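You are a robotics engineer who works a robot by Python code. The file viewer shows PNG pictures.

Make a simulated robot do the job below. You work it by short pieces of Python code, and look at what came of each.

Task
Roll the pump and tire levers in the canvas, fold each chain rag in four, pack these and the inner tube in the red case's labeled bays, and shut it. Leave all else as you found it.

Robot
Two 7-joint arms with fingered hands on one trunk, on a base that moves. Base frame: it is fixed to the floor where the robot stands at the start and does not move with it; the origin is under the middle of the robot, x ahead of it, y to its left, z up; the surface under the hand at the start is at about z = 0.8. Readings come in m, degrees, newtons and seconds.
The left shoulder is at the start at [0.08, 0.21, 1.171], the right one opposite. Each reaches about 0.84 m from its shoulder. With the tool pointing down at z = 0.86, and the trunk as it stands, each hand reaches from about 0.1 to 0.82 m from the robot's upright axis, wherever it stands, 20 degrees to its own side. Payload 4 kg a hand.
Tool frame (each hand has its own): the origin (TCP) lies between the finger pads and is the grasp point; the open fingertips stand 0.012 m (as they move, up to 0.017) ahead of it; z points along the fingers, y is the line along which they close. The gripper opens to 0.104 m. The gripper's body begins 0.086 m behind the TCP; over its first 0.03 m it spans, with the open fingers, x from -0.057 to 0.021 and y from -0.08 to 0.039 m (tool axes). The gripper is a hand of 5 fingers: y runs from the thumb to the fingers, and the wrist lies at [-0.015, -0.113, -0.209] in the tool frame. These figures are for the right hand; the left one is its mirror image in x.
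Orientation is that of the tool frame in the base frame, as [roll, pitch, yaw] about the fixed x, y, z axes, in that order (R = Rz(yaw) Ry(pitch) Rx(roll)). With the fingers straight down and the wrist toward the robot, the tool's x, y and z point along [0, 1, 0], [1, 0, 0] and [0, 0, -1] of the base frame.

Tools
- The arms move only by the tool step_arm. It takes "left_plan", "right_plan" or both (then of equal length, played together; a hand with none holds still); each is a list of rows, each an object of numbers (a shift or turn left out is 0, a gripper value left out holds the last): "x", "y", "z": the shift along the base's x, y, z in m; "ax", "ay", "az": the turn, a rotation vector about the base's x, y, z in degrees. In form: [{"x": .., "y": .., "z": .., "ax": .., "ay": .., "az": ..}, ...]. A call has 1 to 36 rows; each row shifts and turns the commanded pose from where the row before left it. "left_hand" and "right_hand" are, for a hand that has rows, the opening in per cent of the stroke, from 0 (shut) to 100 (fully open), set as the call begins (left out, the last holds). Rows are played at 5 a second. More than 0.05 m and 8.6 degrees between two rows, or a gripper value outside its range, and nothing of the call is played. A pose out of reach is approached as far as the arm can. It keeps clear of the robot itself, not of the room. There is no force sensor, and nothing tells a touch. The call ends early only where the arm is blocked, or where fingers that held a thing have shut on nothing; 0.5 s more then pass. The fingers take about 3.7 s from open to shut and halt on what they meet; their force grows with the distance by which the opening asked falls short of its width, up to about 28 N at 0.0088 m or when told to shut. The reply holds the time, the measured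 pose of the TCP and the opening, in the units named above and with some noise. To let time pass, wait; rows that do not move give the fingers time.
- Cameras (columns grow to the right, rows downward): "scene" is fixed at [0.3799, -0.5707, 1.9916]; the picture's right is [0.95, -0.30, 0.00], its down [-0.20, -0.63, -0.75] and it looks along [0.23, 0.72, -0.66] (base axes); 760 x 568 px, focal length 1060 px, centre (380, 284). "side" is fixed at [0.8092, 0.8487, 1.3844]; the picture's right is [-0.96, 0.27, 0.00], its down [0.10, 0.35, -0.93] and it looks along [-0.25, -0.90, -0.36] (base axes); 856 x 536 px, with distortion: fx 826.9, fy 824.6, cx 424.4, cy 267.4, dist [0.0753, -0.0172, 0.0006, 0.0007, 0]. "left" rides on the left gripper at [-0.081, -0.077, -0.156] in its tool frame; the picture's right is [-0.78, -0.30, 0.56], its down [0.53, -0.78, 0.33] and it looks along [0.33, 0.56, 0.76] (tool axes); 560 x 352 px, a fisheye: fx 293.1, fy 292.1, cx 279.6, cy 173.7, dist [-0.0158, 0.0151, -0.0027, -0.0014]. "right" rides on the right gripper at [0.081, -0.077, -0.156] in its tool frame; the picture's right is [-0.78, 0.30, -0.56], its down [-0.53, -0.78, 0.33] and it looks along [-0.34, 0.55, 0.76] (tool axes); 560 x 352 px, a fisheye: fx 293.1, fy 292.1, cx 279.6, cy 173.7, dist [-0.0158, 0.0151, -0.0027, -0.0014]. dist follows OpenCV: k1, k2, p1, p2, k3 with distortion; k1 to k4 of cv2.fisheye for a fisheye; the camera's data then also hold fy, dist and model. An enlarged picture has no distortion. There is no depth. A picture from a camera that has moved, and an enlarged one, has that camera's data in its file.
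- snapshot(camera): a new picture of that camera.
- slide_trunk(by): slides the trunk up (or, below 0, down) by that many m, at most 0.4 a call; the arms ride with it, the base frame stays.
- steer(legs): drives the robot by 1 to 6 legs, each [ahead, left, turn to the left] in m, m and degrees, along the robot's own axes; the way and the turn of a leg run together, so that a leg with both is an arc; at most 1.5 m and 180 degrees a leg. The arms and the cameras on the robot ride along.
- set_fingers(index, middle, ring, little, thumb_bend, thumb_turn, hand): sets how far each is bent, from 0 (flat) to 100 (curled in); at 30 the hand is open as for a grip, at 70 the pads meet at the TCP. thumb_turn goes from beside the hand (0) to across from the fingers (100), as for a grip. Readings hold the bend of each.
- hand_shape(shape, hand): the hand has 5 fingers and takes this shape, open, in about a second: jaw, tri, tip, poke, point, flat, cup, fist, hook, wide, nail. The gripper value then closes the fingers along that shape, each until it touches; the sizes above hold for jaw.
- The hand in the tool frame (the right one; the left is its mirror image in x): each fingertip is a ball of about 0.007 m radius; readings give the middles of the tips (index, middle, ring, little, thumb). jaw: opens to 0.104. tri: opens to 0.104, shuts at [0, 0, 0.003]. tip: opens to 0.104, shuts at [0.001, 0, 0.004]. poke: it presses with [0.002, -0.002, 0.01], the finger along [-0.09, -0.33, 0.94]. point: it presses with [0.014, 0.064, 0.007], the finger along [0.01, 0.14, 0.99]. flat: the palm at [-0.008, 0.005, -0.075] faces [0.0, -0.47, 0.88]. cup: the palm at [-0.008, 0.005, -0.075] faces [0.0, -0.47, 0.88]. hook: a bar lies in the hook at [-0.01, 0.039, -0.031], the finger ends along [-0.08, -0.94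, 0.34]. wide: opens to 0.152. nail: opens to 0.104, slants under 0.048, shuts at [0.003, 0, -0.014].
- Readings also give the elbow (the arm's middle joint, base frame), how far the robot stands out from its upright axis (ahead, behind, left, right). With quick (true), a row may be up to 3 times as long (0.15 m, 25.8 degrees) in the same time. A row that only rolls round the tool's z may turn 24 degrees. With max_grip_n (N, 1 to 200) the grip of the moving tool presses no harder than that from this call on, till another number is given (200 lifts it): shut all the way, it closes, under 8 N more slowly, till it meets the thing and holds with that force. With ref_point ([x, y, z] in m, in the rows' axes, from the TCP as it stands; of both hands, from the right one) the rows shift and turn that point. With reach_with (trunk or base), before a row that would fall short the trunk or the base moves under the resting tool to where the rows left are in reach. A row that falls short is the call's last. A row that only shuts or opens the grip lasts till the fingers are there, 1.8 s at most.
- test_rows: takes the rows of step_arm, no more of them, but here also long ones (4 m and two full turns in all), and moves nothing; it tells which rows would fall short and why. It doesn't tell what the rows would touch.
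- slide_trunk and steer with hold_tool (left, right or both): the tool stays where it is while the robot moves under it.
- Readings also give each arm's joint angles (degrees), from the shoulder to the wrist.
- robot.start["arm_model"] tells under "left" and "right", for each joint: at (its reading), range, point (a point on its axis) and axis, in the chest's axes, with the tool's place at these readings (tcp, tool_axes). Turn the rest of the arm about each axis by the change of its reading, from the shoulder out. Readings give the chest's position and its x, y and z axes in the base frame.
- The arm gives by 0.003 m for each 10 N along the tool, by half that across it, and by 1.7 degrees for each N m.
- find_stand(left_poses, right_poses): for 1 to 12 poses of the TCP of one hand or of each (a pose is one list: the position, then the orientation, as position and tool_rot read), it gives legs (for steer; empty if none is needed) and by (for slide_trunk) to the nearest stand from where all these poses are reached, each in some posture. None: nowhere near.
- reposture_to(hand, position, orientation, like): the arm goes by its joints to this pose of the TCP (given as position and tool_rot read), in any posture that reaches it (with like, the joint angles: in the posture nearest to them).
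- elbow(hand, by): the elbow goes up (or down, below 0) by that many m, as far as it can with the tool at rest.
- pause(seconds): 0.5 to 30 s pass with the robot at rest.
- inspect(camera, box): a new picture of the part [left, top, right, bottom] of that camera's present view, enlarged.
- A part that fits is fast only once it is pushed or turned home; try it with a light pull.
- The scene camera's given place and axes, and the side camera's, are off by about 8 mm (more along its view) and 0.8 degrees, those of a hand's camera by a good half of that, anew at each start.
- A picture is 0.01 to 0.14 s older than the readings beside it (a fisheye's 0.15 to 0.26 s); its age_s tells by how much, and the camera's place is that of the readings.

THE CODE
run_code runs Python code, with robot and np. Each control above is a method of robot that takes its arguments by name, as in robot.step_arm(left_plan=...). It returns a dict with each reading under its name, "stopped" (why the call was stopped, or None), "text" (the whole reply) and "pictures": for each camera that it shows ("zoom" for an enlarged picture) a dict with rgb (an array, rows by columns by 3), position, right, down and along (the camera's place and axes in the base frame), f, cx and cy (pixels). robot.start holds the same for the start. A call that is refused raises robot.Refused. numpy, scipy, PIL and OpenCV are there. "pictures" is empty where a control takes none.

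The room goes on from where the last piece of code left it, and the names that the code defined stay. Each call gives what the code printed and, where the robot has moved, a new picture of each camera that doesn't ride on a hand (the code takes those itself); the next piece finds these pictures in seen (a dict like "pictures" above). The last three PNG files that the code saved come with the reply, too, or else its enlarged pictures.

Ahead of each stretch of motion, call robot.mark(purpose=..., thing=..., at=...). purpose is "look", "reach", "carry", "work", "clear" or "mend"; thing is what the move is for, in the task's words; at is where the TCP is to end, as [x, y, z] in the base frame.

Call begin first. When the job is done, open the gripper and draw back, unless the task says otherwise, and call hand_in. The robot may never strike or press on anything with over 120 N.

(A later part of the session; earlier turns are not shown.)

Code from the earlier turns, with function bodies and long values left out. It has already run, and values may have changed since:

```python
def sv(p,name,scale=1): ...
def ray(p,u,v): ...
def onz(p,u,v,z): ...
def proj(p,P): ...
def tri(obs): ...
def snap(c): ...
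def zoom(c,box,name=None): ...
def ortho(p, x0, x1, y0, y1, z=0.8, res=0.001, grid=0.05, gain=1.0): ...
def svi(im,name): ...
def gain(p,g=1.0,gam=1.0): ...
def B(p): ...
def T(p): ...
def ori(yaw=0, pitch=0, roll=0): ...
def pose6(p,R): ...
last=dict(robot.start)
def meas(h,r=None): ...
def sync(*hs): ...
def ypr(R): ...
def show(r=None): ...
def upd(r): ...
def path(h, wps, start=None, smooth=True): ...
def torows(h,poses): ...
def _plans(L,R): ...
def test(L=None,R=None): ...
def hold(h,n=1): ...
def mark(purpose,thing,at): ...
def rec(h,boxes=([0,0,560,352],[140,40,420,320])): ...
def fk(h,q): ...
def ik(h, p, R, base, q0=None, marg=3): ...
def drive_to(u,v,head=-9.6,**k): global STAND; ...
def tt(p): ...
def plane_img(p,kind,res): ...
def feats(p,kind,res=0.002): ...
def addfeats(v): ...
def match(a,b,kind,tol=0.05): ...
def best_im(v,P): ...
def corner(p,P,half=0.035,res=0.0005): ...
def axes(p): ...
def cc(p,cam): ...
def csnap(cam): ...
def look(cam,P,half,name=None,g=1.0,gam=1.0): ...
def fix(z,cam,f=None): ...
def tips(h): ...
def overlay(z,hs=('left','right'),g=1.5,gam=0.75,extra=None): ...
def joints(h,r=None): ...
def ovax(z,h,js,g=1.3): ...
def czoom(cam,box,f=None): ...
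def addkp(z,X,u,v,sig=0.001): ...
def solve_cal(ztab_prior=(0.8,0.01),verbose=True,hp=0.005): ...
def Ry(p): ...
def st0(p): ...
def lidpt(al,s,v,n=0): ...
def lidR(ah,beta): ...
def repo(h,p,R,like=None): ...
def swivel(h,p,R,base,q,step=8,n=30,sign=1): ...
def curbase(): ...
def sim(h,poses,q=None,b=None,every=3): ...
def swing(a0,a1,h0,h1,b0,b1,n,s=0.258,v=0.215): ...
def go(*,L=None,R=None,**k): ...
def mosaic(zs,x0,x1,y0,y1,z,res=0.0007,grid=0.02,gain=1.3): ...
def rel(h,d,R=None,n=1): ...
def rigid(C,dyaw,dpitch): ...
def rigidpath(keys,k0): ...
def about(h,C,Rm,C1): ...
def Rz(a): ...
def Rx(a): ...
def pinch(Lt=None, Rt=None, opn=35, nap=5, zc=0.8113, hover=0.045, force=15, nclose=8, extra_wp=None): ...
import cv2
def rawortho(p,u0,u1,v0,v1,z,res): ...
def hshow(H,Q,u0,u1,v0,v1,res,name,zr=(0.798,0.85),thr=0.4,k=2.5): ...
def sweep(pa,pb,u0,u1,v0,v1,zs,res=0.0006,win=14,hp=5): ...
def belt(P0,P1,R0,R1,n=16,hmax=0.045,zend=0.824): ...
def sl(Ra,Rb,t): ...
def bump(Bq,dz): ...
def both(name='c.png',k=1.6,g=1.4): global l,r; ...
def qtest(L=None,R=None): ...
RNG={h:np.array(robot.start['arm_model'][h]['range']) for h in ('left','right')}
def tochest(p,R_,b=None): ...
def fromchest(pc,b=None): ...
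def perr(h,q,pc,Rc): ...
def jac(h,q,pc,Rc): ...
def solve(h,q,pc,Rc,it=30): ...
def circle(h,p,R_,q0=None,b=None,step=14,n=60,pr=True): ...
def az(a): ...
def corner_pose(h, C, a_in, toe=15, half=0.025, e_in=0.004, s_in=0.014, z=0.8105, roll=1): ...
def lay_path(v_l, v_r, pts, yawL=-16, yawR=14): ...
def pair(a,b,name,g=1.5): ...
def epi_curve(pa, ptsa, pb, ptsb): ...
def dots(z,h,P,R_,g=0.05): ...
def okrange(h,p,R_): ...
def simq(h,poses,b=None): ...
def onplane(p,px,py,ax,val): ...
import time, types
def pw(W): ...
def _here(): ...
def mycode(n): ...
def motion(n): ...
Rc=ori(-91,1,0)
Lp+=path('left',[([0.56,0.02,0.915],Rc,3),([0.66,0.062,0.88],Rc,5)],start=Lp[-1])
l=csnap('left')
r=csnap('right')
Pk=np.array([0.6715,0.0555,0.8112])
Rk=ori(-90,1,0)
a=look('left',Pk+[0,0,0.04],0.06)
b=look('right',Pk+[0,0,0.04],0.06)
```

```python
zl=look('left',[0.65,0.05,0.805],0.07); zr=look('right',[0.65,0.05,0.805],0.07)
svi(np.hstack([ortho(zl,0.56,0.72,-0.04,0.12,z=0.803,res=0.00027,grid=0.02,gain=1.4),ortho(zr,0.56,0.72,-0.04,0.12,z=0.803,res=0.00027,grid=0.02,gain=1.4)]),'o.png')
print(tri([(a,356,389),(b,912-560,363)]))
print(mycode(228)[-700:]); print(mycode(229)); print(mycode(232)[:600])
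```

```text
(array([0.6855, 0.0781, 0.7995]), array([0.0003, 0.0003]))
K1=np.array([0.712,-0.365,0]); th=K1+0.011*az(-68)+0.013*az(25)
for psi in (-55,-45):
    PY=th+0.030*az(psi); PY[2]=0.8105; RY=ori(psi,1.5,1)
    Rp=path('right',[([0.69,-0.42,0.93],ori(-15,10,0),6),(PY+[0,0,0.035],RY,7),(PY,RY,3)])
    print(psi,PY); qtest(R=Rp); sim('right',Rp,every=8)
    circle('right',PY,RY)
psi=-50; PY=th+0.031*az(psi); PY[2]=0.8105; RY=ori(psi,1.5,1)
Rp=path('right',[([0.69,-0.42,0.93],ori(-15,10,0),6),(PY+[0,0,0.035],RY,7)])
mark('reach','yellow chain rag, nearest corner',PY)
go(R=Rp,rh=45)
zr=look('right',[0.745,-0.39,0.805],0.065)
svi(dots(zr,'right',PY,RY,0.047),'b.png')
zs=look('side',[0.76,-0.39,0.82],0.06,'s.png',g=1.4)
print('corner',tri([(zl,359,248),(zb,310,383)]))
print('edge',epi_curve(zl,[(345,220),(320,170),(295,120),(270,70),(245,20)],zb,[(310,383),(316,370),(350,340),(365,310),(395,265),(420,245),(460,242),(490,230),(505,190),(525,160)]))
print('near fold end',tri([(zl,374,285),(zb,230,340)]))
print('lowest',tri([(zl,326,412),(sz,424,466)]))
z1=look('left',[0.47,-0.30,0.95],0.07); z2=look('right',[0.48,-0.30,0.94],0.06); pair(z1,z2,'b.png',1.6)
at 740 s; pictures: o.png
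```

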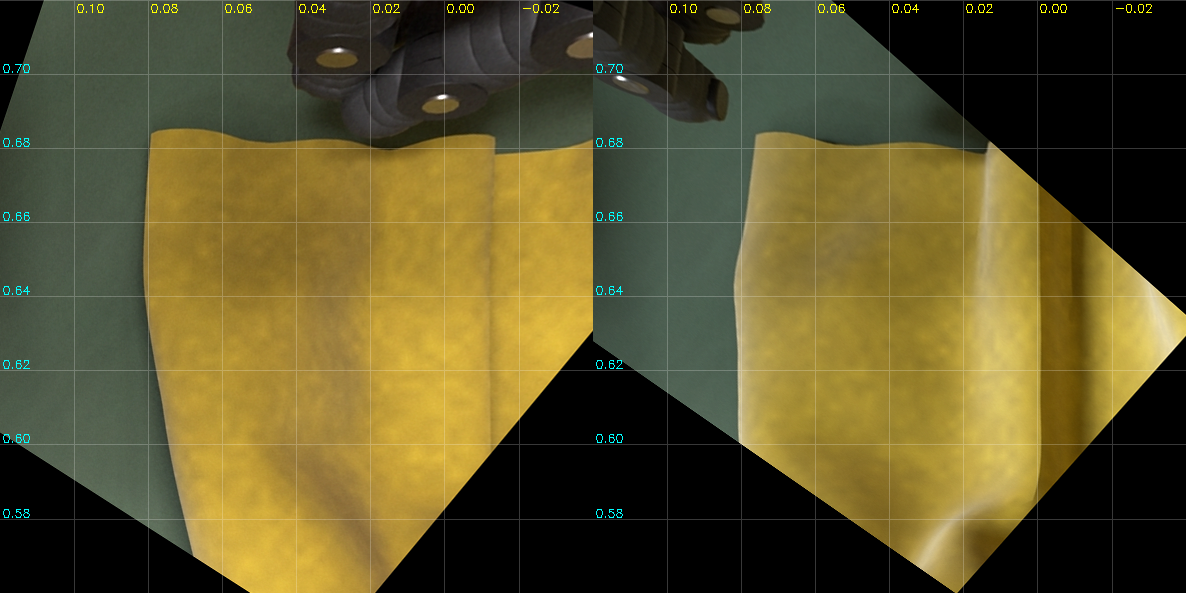

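```python
psi=-104; th=np.array([0.670,0.0685,0]); Pk=th+0.0255*az(psi); Pk[2]=0.8108; Rk=ori(psi,3,-1)
Lp=path('left',[(Pk+[0.002,0.002,0.045],ori(-99,2,-1),3),(Pk+[0,0,0.02],Rk,2),(Pk,Rk,3)])
qtest(L=Lp)
mark('mend','yellow chain rag, pinch its corner',Pk)
go(L=Lp,lh=35)
a=look('left',Pk,0.05)
svi(gain(a,1.5,1.0),'a.png'); print(last['left_fingertips'])
```

```text
every row is in reach
t 742.0 stopped None base [0.1346, 0.0462, -10.2] chest z 1.1721
  left [0.6638 0.0437 0.8145] [-104.1    2.9   -0.9] err [-0.  -0.   3.7] gap 0.0372 jaw q [11.3, 69.0, -82.9, 45.6, 110.0, -69.6, -79.4] elb [0.48 0.35 1.06]
  right [ 0.6428 -0.2315  0.9994] [11.4 10.2 -0.2] err [-1.  -1.5  0.1] gap 0.0456 jaw q [72.9, 70.1, -71.1, 107.4, 62.3, -67.6, 15.9] elb [ 0.26 -0.42  1.06]
[[-0.0066, 0.0254, 0.0043], [0.012, 0.0246, 0.0041], [0.0283, 0.0268, 0.0005], [0.043, 0.0278, -0.0121], [0.0003, -0.0265, 0.0029]]
at 742 s; pictures: scene, side, a.png
```

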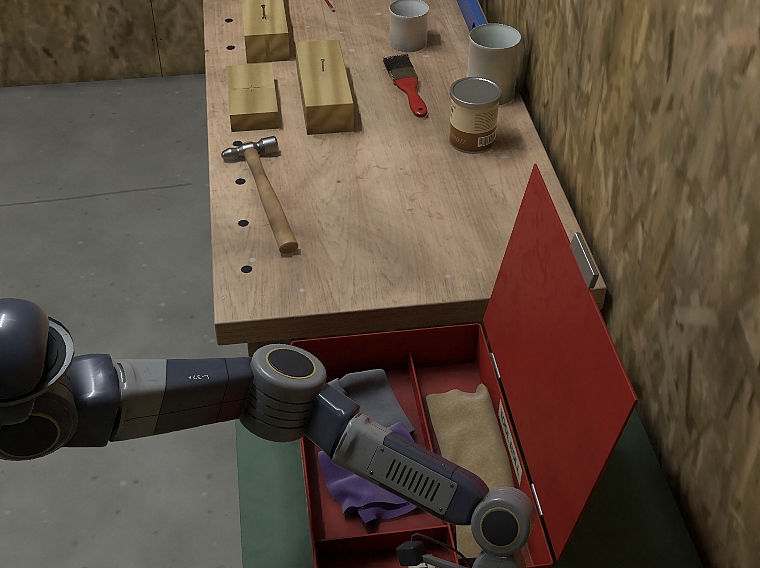

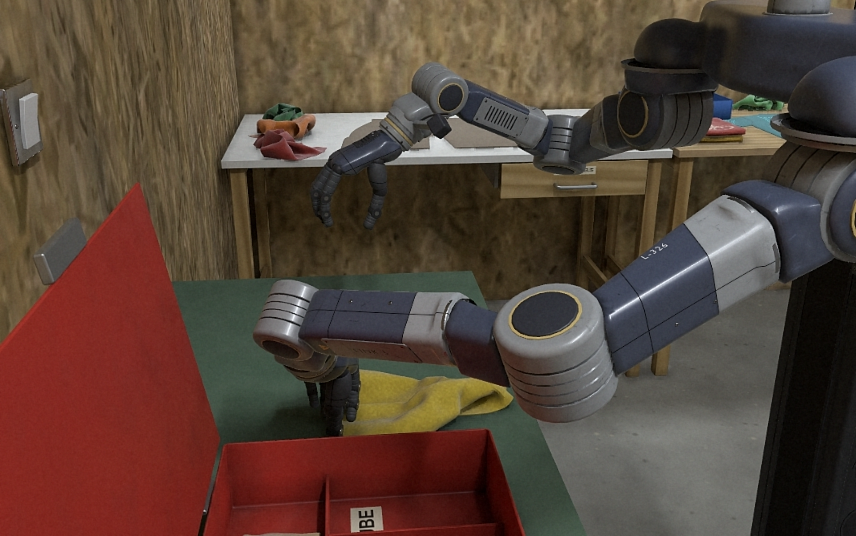

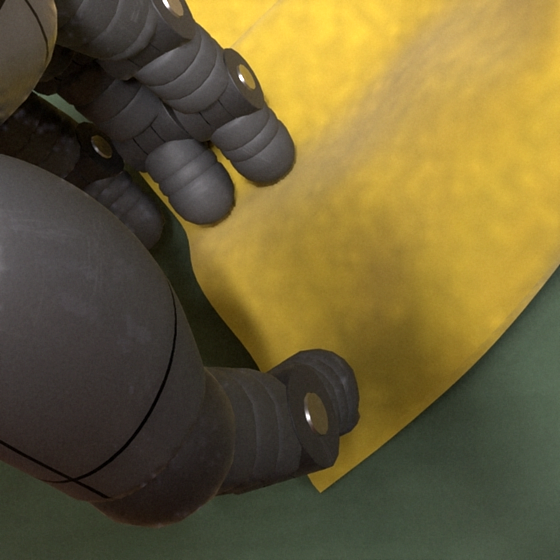

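```python
go(L=hold('left',10),lh=0,max_grip_n=7.5)
a=look('left',Pk,0.05)
go(L=path('left',[(Pk+[-0.004,-0.004,0.06],ori(-100,3,-1),4)]),lh=0,max_grip_n=15)
b=look('left',Pk+[0,0,0.045],0.06); pair(a,b,'a.png',g=1.5)
zr=look('right',Pk+[0,0,0.03],0.07,'b.png',g=1.6)
```

```text
t 745.9 stopped None base [0.1346, 0.0462, -10.2] chest z 1.172
  left [0.6641 0.0439 0.8149] [-104.1    3.    -0.9] err [0.3 0.1 4.1] gap 0.0 jaw q [11.4, 69.0, -82.8, 45.6, 110.0, -69.6, -79.4] elb [0.48 0.35 1.06]
  right [ 0.643  -0.2313  0.9994] [11.4 10.2 -0.2] err [-0.8 -1.3  0.1] gap 0.0456 jaw q [72.8, 70.1, -71.1, 107.4, 62.3, -67.6, 15.9] elb [ 0.26 -0.42  1.06]
t 747.1 stopped None base [0.1346, 0.0461, -10.2] chest z 1.1712
  left [0.6592 0.0395 0.8718] [-100.3    3.1   -1. ] err [-0.6 -0.3  1. ] gap 0.0 jaw q [15.5, 73.9, -82.5, 55.8, 109.6, -69.2, -67.5] elb [0.48 0.37 1.09]
  right [ 0.6433 -0.2316  0.9994] [11.4 10.1 -0.2] err [-0.5 -1.5  0.1] gap 0.0456 jaw q [72.8, 70.3, -70.9, 107.5, 62.5, -67.7, 16.0] elb [ 0.26 -0.42  1.06]
at 747 s; pictures: scene, side, a.png, b.png
```

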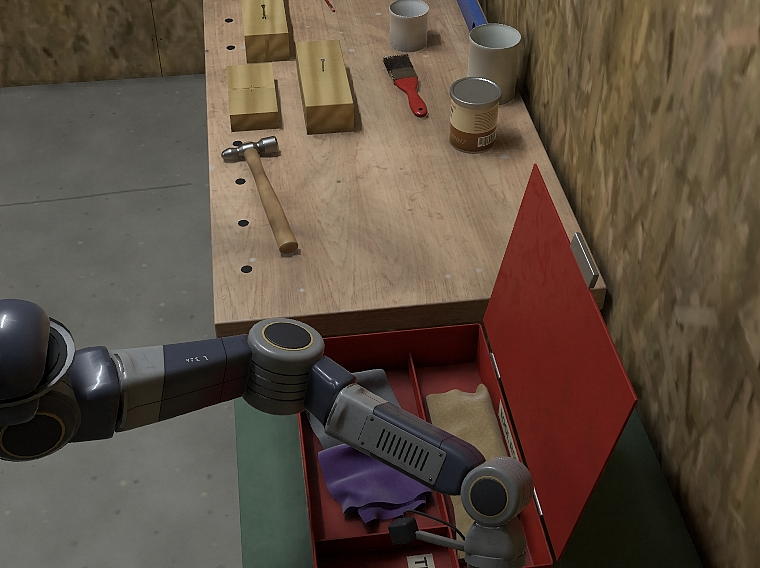

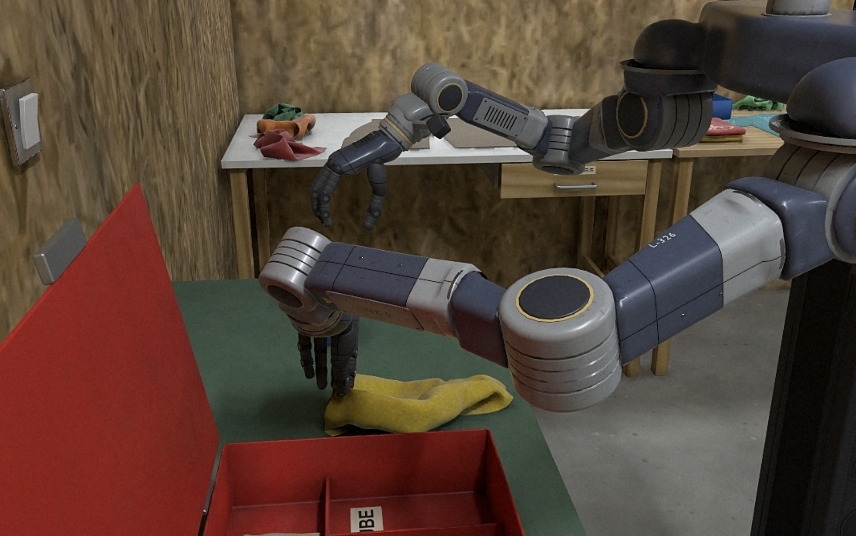

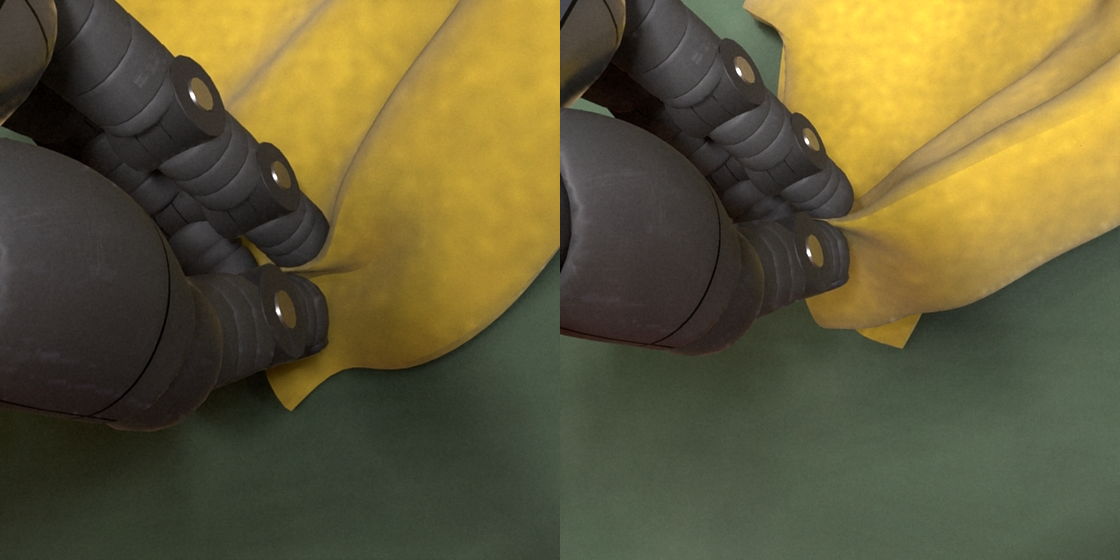

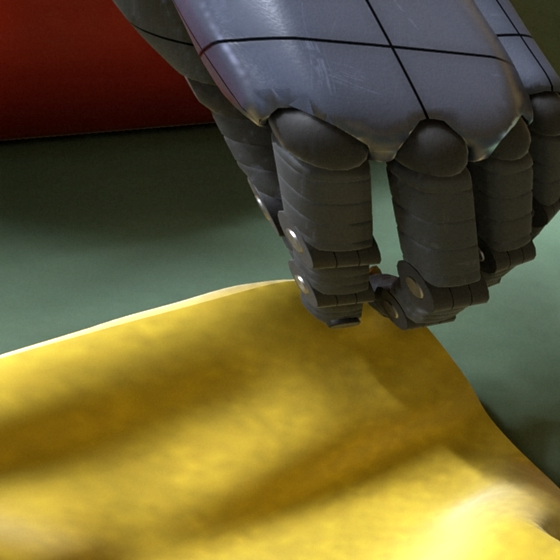

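```python
Lp=path('left',[([0.635,0.03,0.96],ori(-90,3,-1),5),([0.59,0.02,1.09],ori(-66,5,0),7),([0.57,0.02,1.175],ori(-45,6,0),6)])
qtest(L=Lp); sim('left',Lp,every=6)
mark('mend','yellow chain rag, let it hang from its corner',Lp[-1][0])
go(L=Lp)
time.sleep(1.5)
sz=look('side',[0.57,0.02,0.99],0.2,'s.png',g=1.4)
zl=look('left',[0.56,0.02,1.0],0.13); zr=look('right',[0.57,0.0,0.93],0.16); pair(zl,zr,'b.png',1.5)
```

```text
every row is in reach
   5 [0.629 0.028 0.979] [ 23.  85. -82.  76. 107. -64. -37.] elb [0.47 0.4  1.14] wr [0.64 0.15 1.18]
   11 [0.59 0.02 1.09] [ 28. 102. -77.  93. 102. -60.   3.] elb [0.46 0.43 1.23] wr [0.55 0.15 1.29]
   17 [0.57  0.02  1.175] [ 29. 120. -72.  96. 100. -65.  33.] elb [0.42 0.42 1.32] wr [0.48 0.12 1.37]
t 751.2 stopped None base [0.1346, 0.0461, -10.2] chest z 1.172
  left [0.5693 0.0196 1.1764] [-44.9   5.8   0.1] err [-0.7 -0.4  1.4] gap 0.0 jaw q [23.4, 108.7, -62.2, 95.9, 88.0, -79.0, 35.0] elb [0.47 0.4  1.26]
  right [ 0.6433 -0.2316  0.999 ] [11.4 10.1 -0.2] err [-0.5 -1.5 -0.3] gap 0.0456 jaw q [72.8, 70.1, -71.1, 107.4, 62.3, -67.6, 15.9] elb [ 0.26 -0.42  1.06]
at 754 s; pictures: scene, side, s.png, b.png
```

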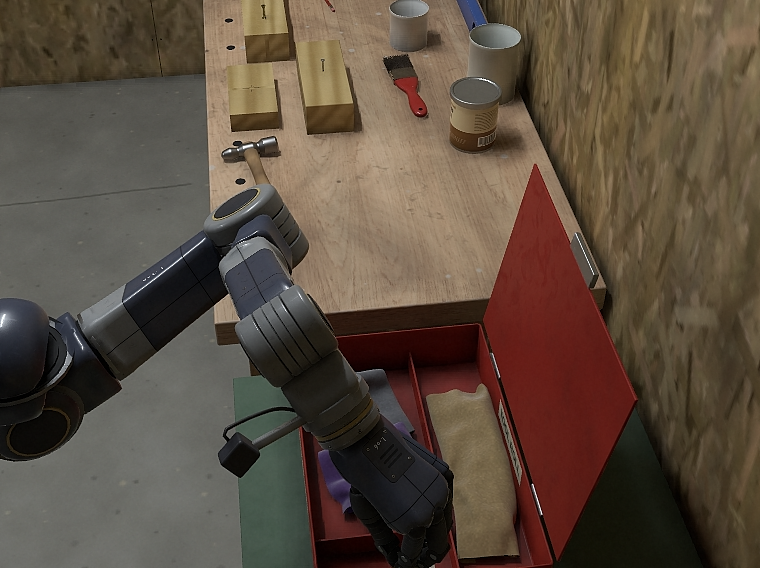

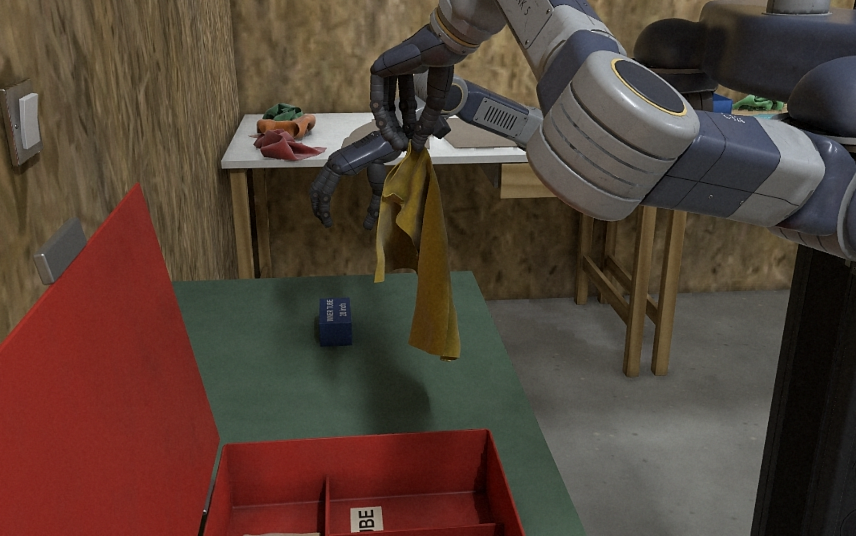

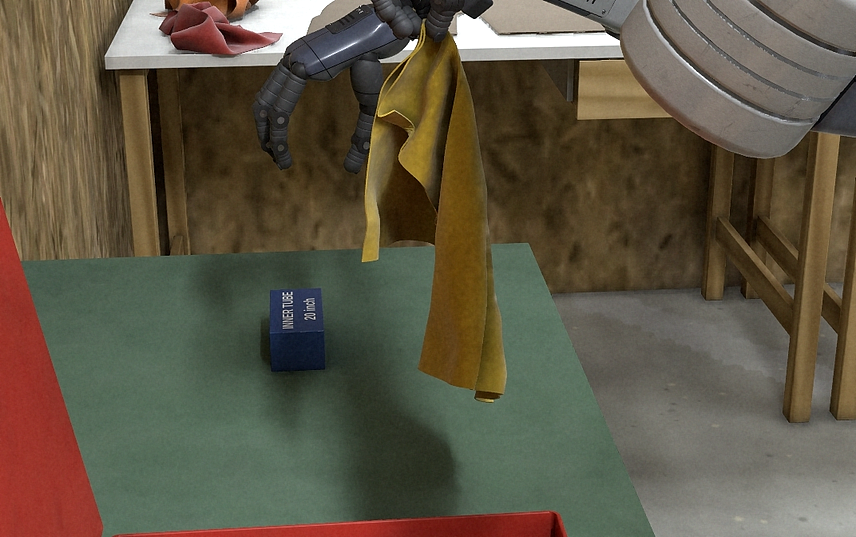

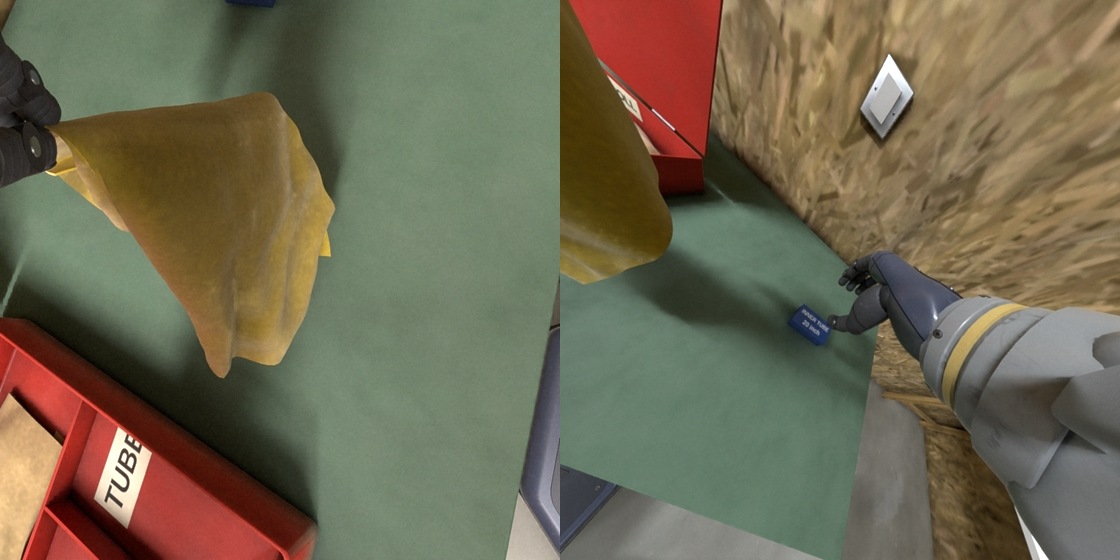

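```python
zs=look('side',[0.585,0.02,1.075],0.10,'s.png',g=1.9)
l=csnap('left'); r=csnap('right'); Sc=csnap('scene')
svi(np.vstack([cv2.resize(gain(l,1.6,1.0),None,fx=1.6,fy=1.6,interpolation=cv2.INTER_CUBIC),cv2.resize(gain(r,1.8,1.0),None,fx=1.6,fy=1.6,interpolation=cv2.INTER_CUBIC)]),'c.png')
for v_ in (-0.04,-0.02,0,0.02,0.04,0.06):
    p=onplane(sz,363,262,1,v_); print(p, proj(l,p)[0]*1.6, proj(r,p)[0]*1.6+[0,563], proj(Sc,p)[0])
```

```text
[ 0.6147 -0.04    0.9721] [574.1254 342.366 ] [ 80.7733 685.2515] [453.4289 730.3439]
[ 0.6156 -0.02    0.9803] [561.5732 361.4375] [ 62.6139 647.1464] [450.769  707.0851]
[0.6166 0.     0.9885] [548.0865 381.2906] [ 46.8612 610.6279] [448.2521 684.2161]
[0.6175 0.02   0.9967] [533.8703 401.9246] [ 33.137  576.2074] [445.6825 661.7542]
[0.6185 0.04   1.0049] [518.7342 423.1842] [ 21.687  543.9752] [443.252  639.6624]
[0.6194 0.06   1.0131] [502.9227 445.0365] [ 12.0166 514.1716] [440.7681 617.9572]
at 756 s; pictures: s.png, c.png
```

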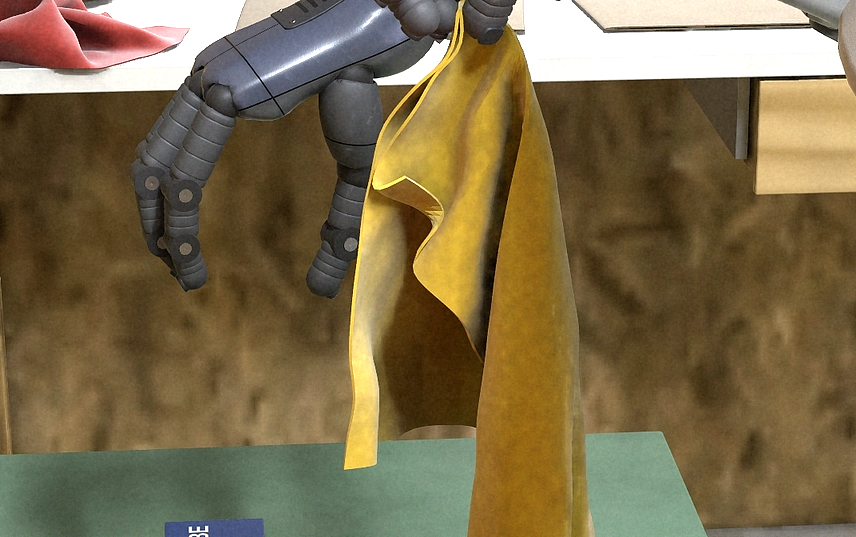

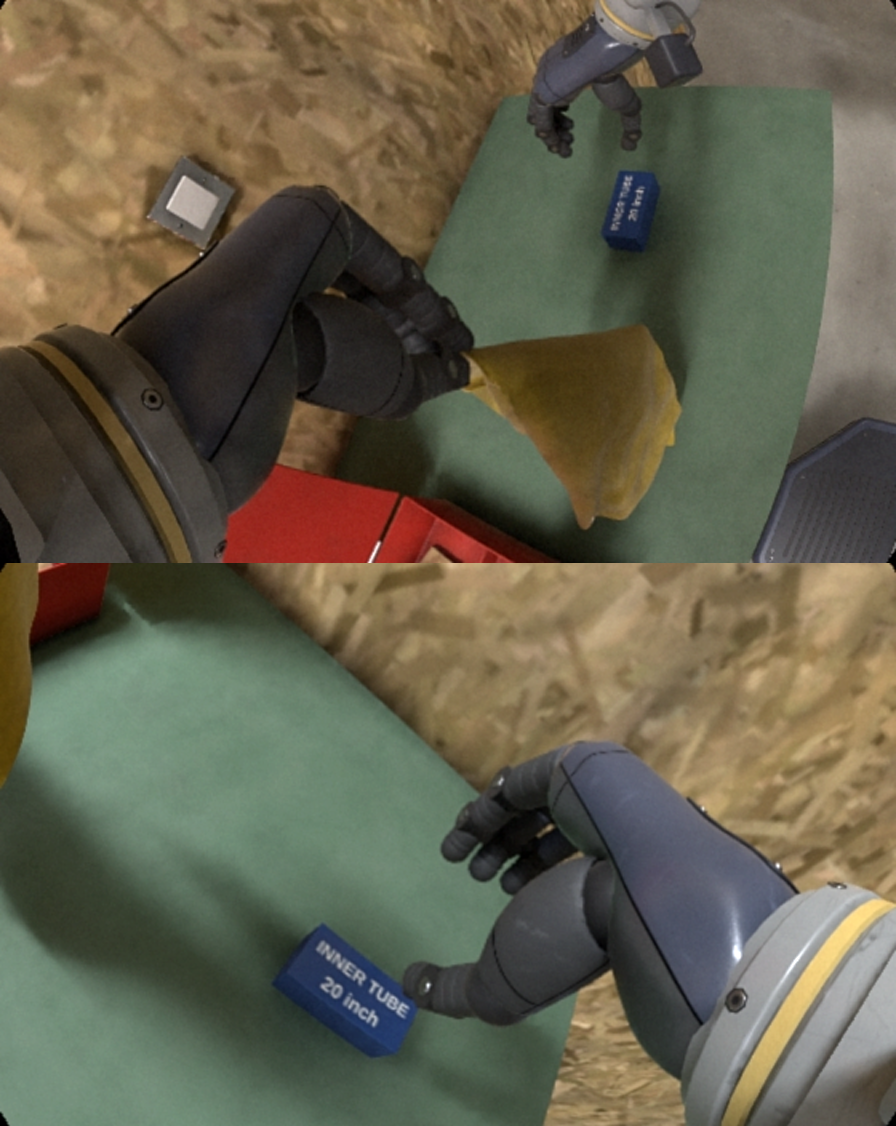

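```python
z1=look('left',[0.555,0.05,0.92],0.09); z2=look('side',[0.555,0.05,0.92],0.08)
svi(gain(z1,1.8,1.0),'a.png'); svi(gain(z2,1.9,1.0),'s.png')
for v_ in (0.0,0.02,0.04,0.06,0.08,0.10):
    p=onplane(sz,420,370,1,v_); print(p, proj(z1,p)[0].round(0))
print(RNG['left'].T)
```

```text
[0.5743 0.     0.8966] [235. 100.]
[0.5761 0.02   0.9067] [210. 139.]
[0.578  0.04   0.9168] [184. 180.]
[0.5798 0.06   0.9269] [156. 223.]
[0.5816 0.08   0.937 ] [128. 269.]
[0.5834 0.1    0.9471] [ 97. 317.]
[[-107.  -66. -147.    2. -164. -115. -172.]
 [ 107.  124.  147.  147.  164.  115.  172.]]
at 756 s; pictures: a.png, s.png
```

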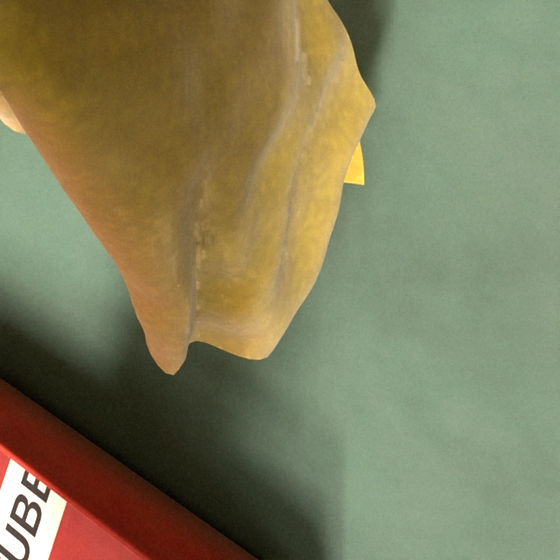

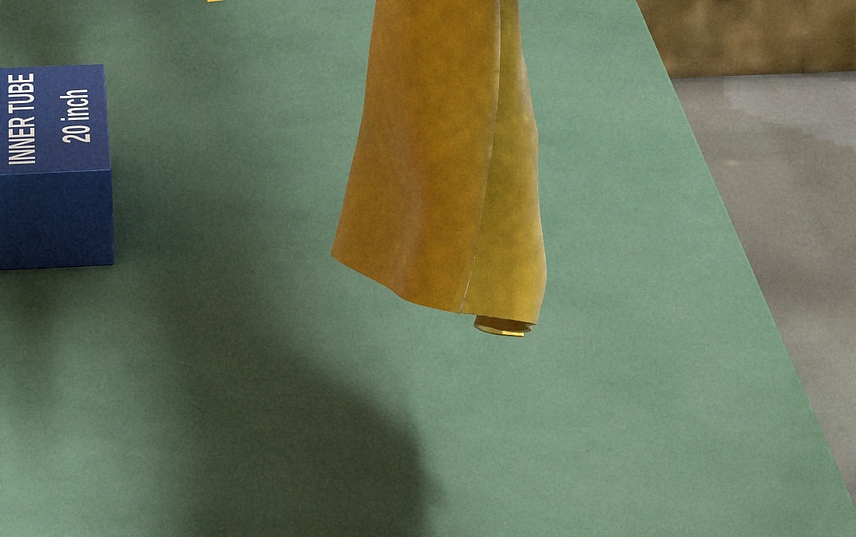

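```python
pl=np.array([0.53,0.0,1.16]); Rl=ori(-135,2,0)
Lp=path('left',[([0.555,0.012,1.17],ori(-85,4,0),7),(pl,Rl,9)])
K=pl+Rz(-90)@np.array([0.048,0.006,-0.176]); print(K)
Rg=ori(45,0,50)
Rp=path('right',[([0.635,-0.21,1.0],ori(28,5,22),7),(K-0.09*az(135)+[0,0,0.02],Rg,9)])
full=Rp+path('right',[(K+[0,0,0.012],Rg,5)],start=Rp[-1])
qtest(L=Lp+[Lp[-1]]*5,R=full); sim('left',Lp,every=8); sim('right',full,every=7)
```

```text
[ 0.536 -0.048  0.984]
every row is in reach
   7 [0.553 0.011 1.169] [ 17.  97. -56.  80. 107. -86. -19.] elb [0.49 0.37 1.2 ] wr [0.56 0.14 1.37]
   15 [0.53 0.   1.16] [   1.   97.  -56.   59.  118. -108.  -60.] elb [0.5  0.29 1.2 ] wr [0.62 0.07 1.37]
   6 [ 0.635 -0.21   1.   ] [ 67.  69. -64.  86.  95. -76.  -8.] elb [ 0.29 -0.41  1.06] wr [ 0.56 -0.35  1.18]
   13 [ 0.61  -0.141  1.003] [ 55.  68. -63.  72. 112. -89. -12.] elb [ 0.34 -0.38  1.05] wr [ 0.62 -0.33  1.14]
   20 [ 0.536 -0.048  0.996] [ 57.  59. -68.  91. 111. -83.   1.] elb [ 0.32 -0.37  1.01] wr [ 0.57 -0.25  1.12]
at 756 s; pictures: scene, side
```

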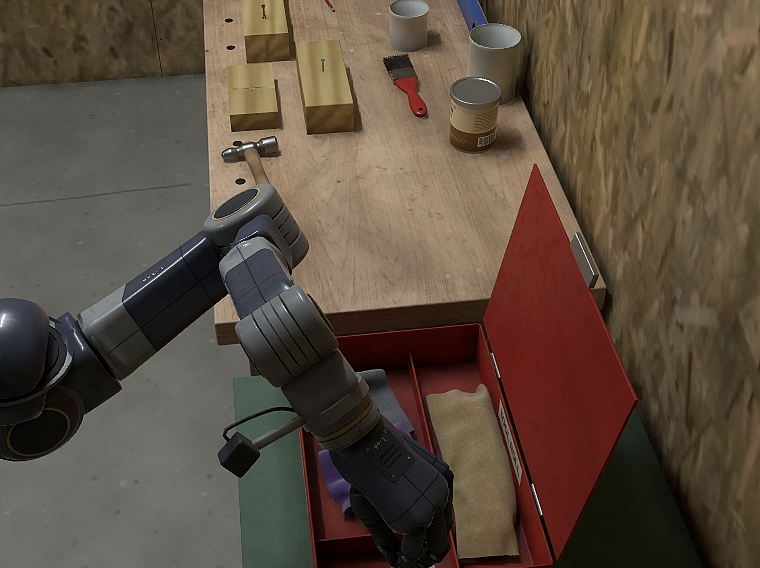

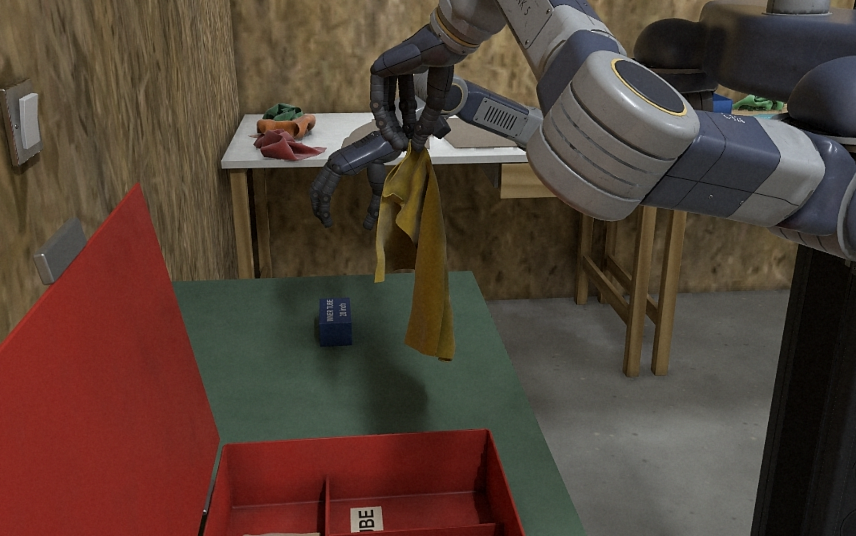

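```python
pl=np.array([0.53,0.0,1.16]); Rl=ori(-133,-1,5)
Lp=path('left',[([0.555,0.012,1.17],ori(-85,3,2),8),(pl,Rl,10)])
Rp=path('right',[([0.635,-0.21,1.0],ori(28,5,22),8),(K-0.095*az(135)+[0,0,0.02],Rg,10)])
mark('mend','yellow chain rag, second corner',Rp[-1][0])
go(L=Lp,R=Rp,rh=30)
time.sleep(2.5)
zr1=look('right',K+[0,0.02,0.02],0.10,'b.png',g=1.7)
zs1=look('side',K+[0,0.02,0.02],0.14,'s.png',g=1.7)
```

```text
t 760.3 stopped None base [0.1346, 0.0461, -10.2] chest z 1.1722
  left [ 0.5297 -0.0008  1.1614] [-133.    -1.2    5.1] err [-0.3 -0.8  1.4] gap 0.0 jaw q [3.9, 97.5, -54.8, 66.4, 115.0, -104.1, -57.3] elb [0.51 0.31 1.2 ]
  right [ 0.6021 -0.1164  1.0035] [44.9  0.  50.2] err [-1.  -1.2 -0.5] gap 0.031 jaw q [51.3, 66.1, -62.5, 69.2, 115.5, -91.9, -11.0] elb [ 0.36 -0.37  1.04]
at 763 s; pictures: scene, side, b.png, s.png
```

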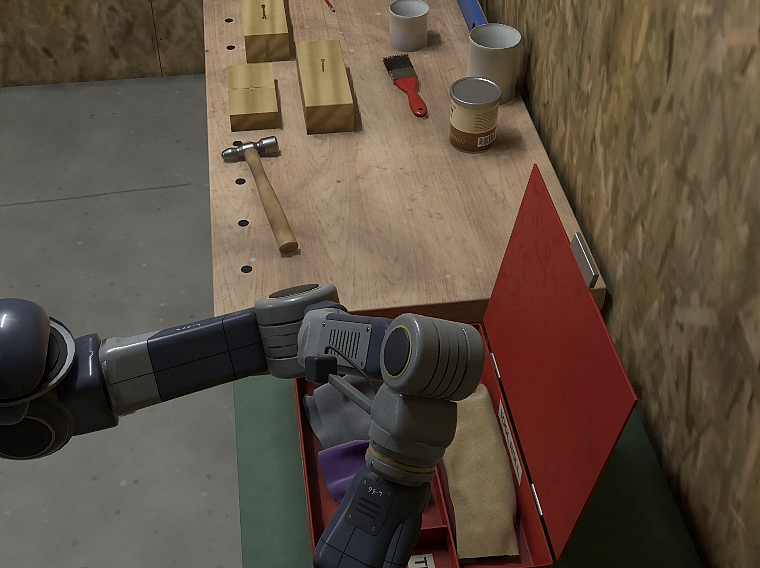

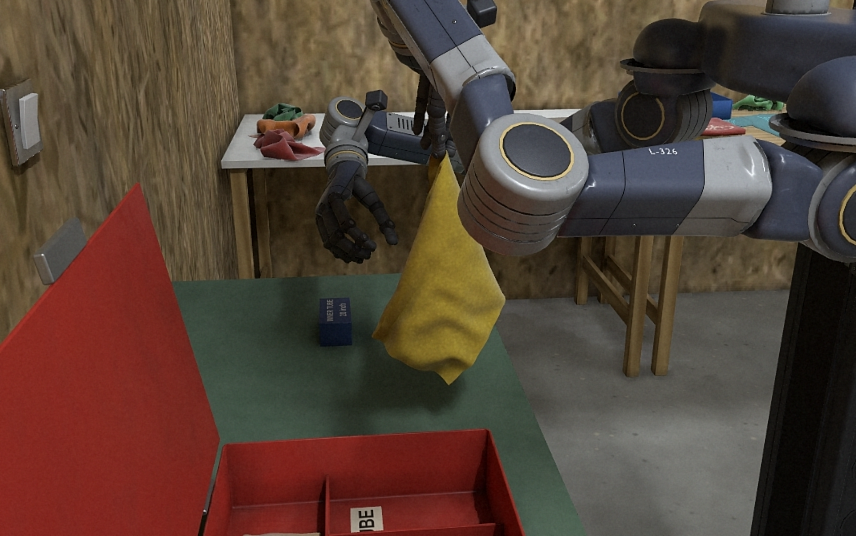

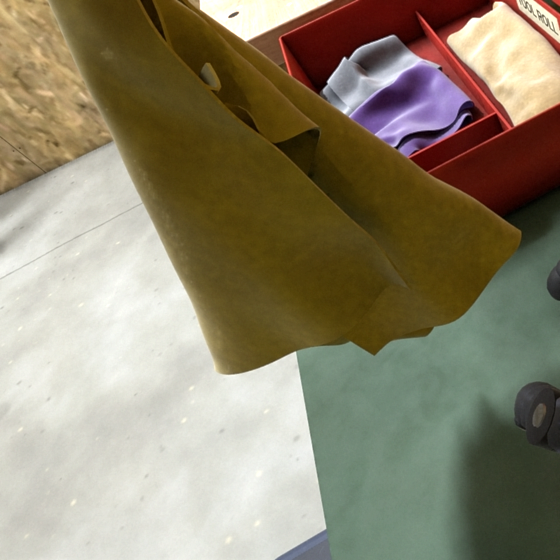

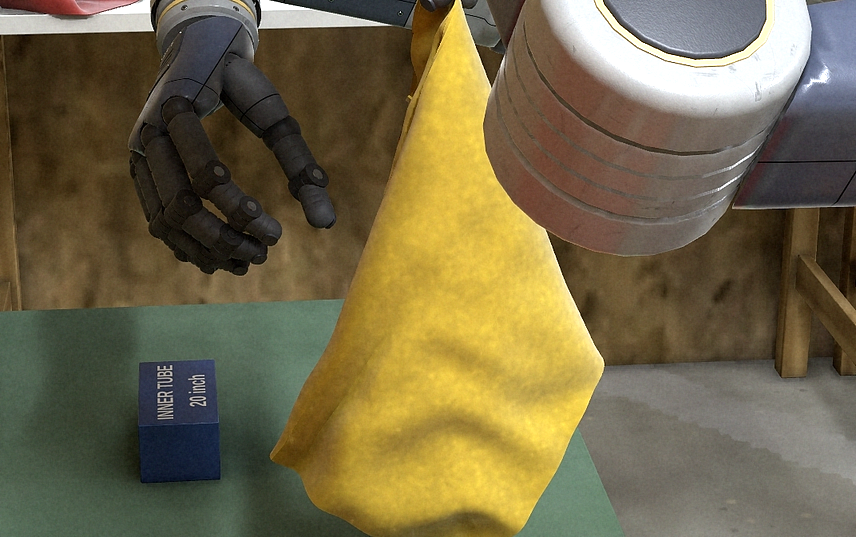

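```python
for v_ in (-0.06,-0.048,-0.035,-0.02): print(onplane(zr1,408,288,1,v_))
print('lobe',tri([(zr1,520,235),(zs1,272,458)]))
print('lobe2',tri([(zr1,220,373),(zs1,604,365)]))
zr2=look('right',onplane(zr1,380,270,1,-0.045),0.05)
im=zr2['rgb'].astype(np.float32); im=cv2.GaussianBlur(im,(0,0),1.0)
lo,hi=np.percentile(im[...,0],2),np.percentile(im[...,0],75)
svi(np.hstack([gain(zr2,2.6,1.0),np.repeat(np.clip((im[...,:1]-lo)/(hi-lo)*255,0,255),3,2).astype(np.uint8)]),'b.png')
zl2=look('left',[0.53,0.0,1.0],0.12,'a.png',g=1.6)
```

```text
[ 0.5608 -0.06    1.0067]
[ 0.5587 -0.048   0.9952]
[ 0.5563 -0.035   0.9828]
[ 0.5536 -0.02    0.9684]
lobe (array([0.6206, 0.0209, 0.9222]), array([0.0004, 0.0004]))
lobe2 (array([0.4478, 0.0037, 0.9582]), array([0.0002, 0.0002]))
at 763 s; pictures: b.png, a.png
```

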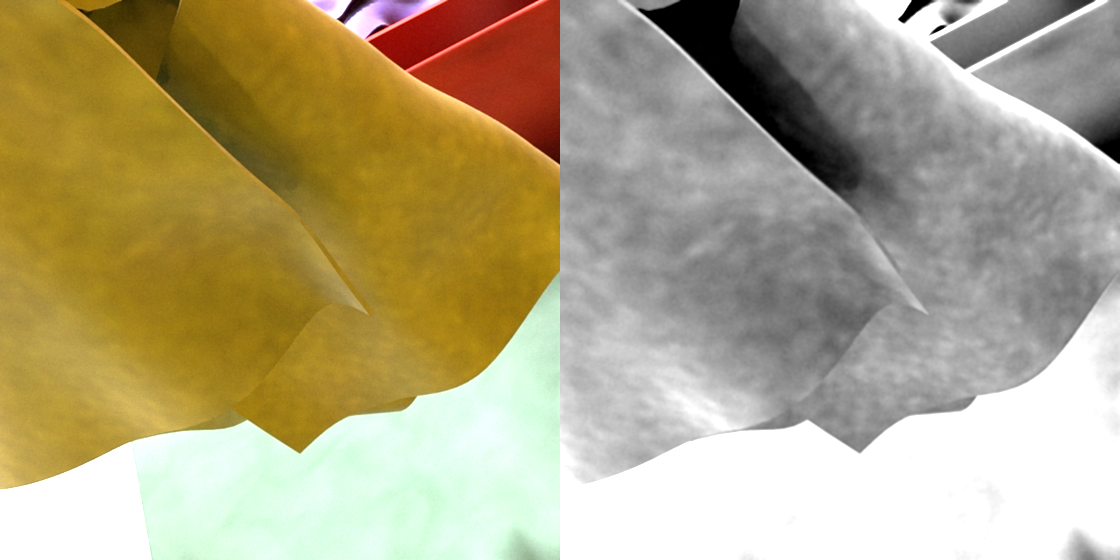

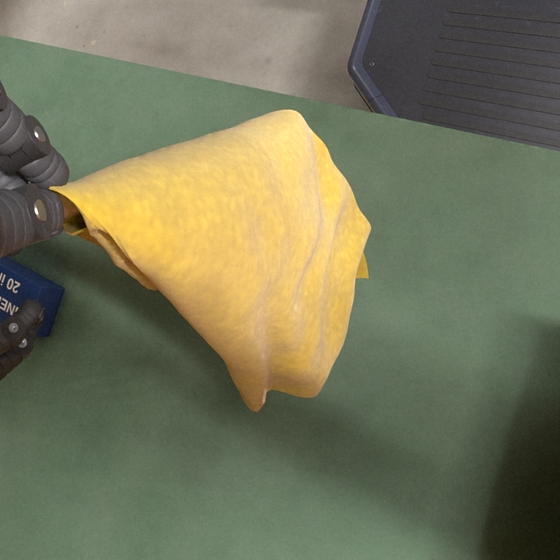

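```python
K=onplane(zr2,367,314,1,-0.045); print(K)
Rg=ori(66,0,47); P0=K+0.036*az(-15)+[0,0,0.02]
Rp=path('right',[(P0,Rg,6)])
full=Rp+path('right',[(K+0.012*az(170)+[0,0,0.012],Rg,5)],start=Rp[-1])
qtest(R=full); sim('right',full,every=6)
go(R=Rp,rh=28)
time.sleep(1.0)
zr3=look('right',K+[0,0,0.01],0.05)
def red(z):
    im=cv2.GaussianBlur(z['rgb'].astype(np.float32),(0,0),1.0); lo,hi=np.percentile(im[...,0],10),np.percentile(im[...,0],85)
    return np.repeat(np.clip((im[...,:1]-lo)/(hi-lo)*255,0,255),3,2).astype(np.uint8)
svi(np.hstack([gain(zr3,2.4,1.0),red(zr3)]),'b.png')
zs3=look('side',K+[0.01,0,0.01],0.07,'s.png',g=1.6)
print(proj(zr3,K))
```

```text
[ 0.5584 -0.045   0.9916]
every row is in reach
   5 [ 0.593 -0.054  1.012] [  35.   72.  -63.   60.  118. -100.  -21.] elb [ 0.42 -0.33  1.07] wr [ 0.69 -0.23  1.14]
   10 [ 0.547 -0.043  1.004] [ 42.  66. -65.  75. 117. -96. -15.] elb [ 0.39 -0.34  1.04] wr [ 0.65 -0.21  1.14]
t 764.8 stopped None base [0.1346, 0.0462, -10.2] chest z 1.1715
  left [ 0.53   -0.0002  1.1615] [-132.9   -1.1    5.1] err [-0.  -0.2  1.5] gap 0.0 jaw q [3.9, 97.6, -54.8, 66.4, 115.0, -104.1, -57.2] elb [0.51 0.31 1.2 ]
  right [ 0.5935 -0.0555  1.0116] [65.8 -0.1 46.9] err [ 0.3 -1.2  0. ] gap 0.0291 jaw q [35.6, 71.9, -63.3, 60.8, 118.4, -99.6, -20.4] elb [ 0.42 -0.32  1.07]
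[[313.3566 283.7141]]
at 765 s; pictures: scene, side, b.png, s.png
```

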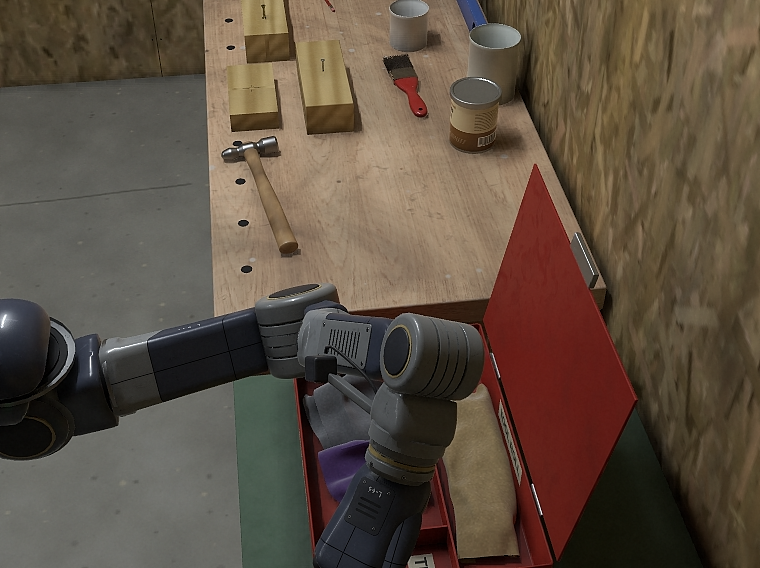

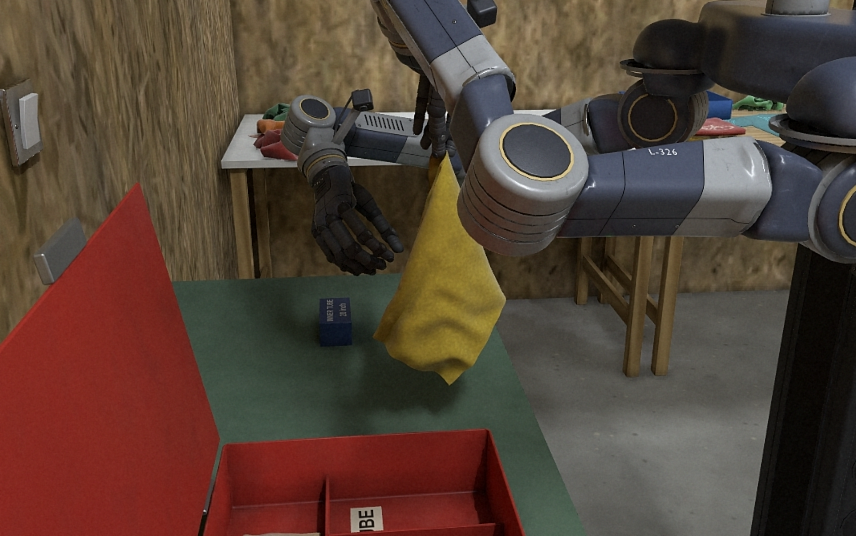

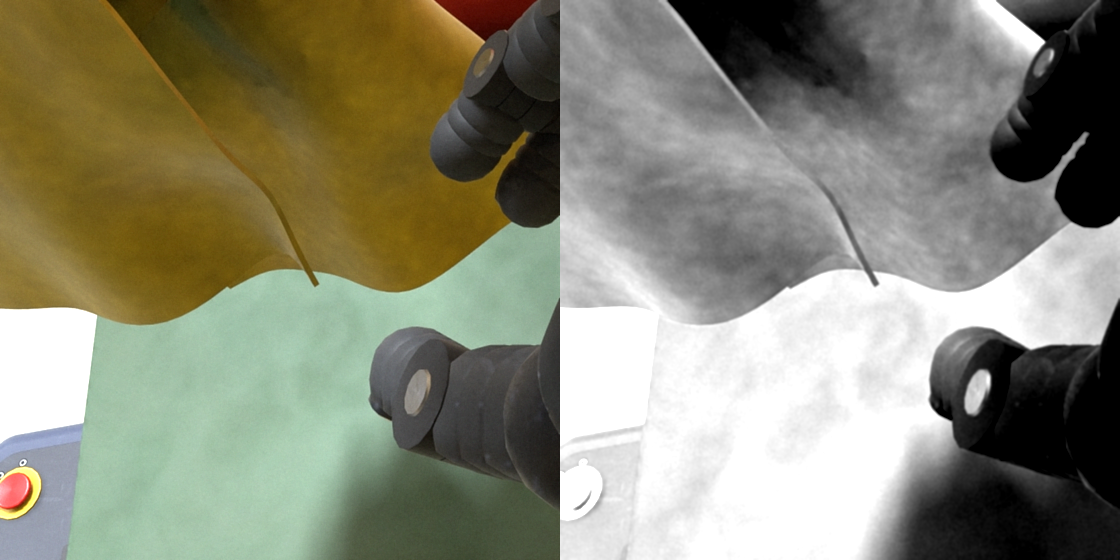

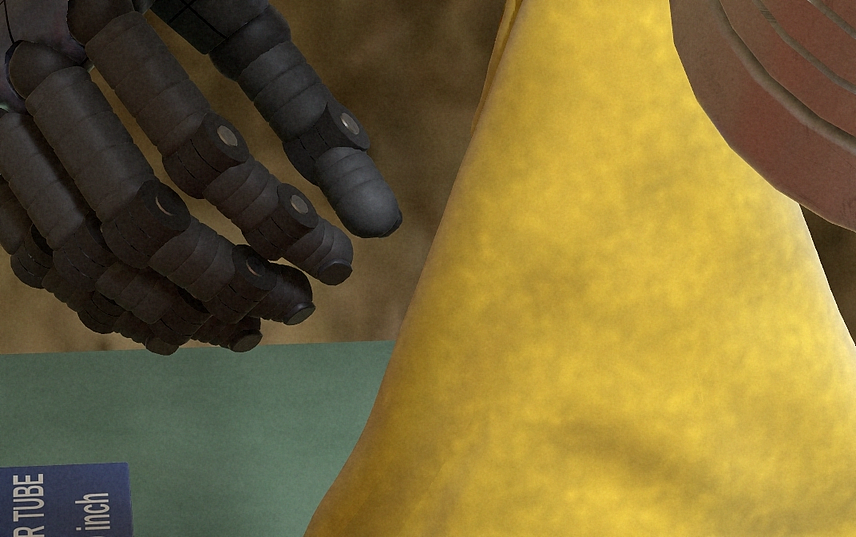

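```python
print('corner',tri([(zr2,367,314),(zr3,316,286)]))
print('top edge',epi_curve(zr2,[(330,255),(295,207),(240,160),(160,85),(75,8)],zr3,[(316,286),(272,197),(215,140),(160,72),(108,0)]))
print('bottom edge',epi_curve(zr2,[(328,307),(290,345),(232,407),(130,442),(20,486)],zr3,[(316,286),(290,255),(260,268),(225,290),(185,315),(140,324),(100,315),(50,307),(0,309)]))
```

```text
corner (array([ 0.5588, -0.0459,  0.9923]), array([0.0003, 0.0003]))
top edge [(array([ 0.5601, -0.0465,  1.0117]), 0.0003), (array([ 0.5599, -0.0448,  1.0249]), 0.0001), (array([ 0.557 , -0.0443,  1.0398]), 0.0001), (array([ 0.5542, -0.0434,  1.0594]), 0.0002), (array([ 0.5523, -0.043 ,  1.0768]), 0.0015)]
bottom edge [(array([ 0.5516, -0.0384,  0.9926]), 0.0), (array([ 0.541 , -0.0402,  0.99  ]), 0.0001), (array([ 0.5233, -0.0413,  0.9835]), 0.0), (array([ 0.499 , -0.0322,  0.9805]), 0.0), (array([ 0.4733, -0.0219,  0.9731]), 0.0035)]
at 765 s; pictures: none, as the robot has not moved
```

```python
Pk=np.array([0.5475,-0.0415,1.0065])
mark('mend','yellow chain rag, second corner',Pk)
go(R=path('right',[(np.array([0.572,-0.0435,1.009]),Rg,2),(Pk,Rg,3)],smooth=False),rh=26)
a=look('right',Pk,0.045)
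svi(gain(a,2.4,1.0),'b.png')
```

```text
t 766.3 stopped None base [0.1346, 0.0461, -10.2] chest z 1.1715
  left [ 0.5297 -0.0006  1.1615] [-132.9   -1.2    5.1] err [-0.3 -0.6  1.5] gap 0.0 jaw q [3.9, 97.6, -54.8, 66.3, 115.0, -104.1, -57.3] elb [0.51 0.31 1.2 ]
  right [ 0.5478 -0.0429  1.0069] [65.7  0.  46.9] err [ 0.3 -1.4  0.4] gap 0.0273 jaw q [41.5, 66.6, -64.0, 75.4, 116.7, -96.5, -13.6] elb [ 0.39 -0.34  1.04]
at 766 s; pictures: scene, side, b.png
```

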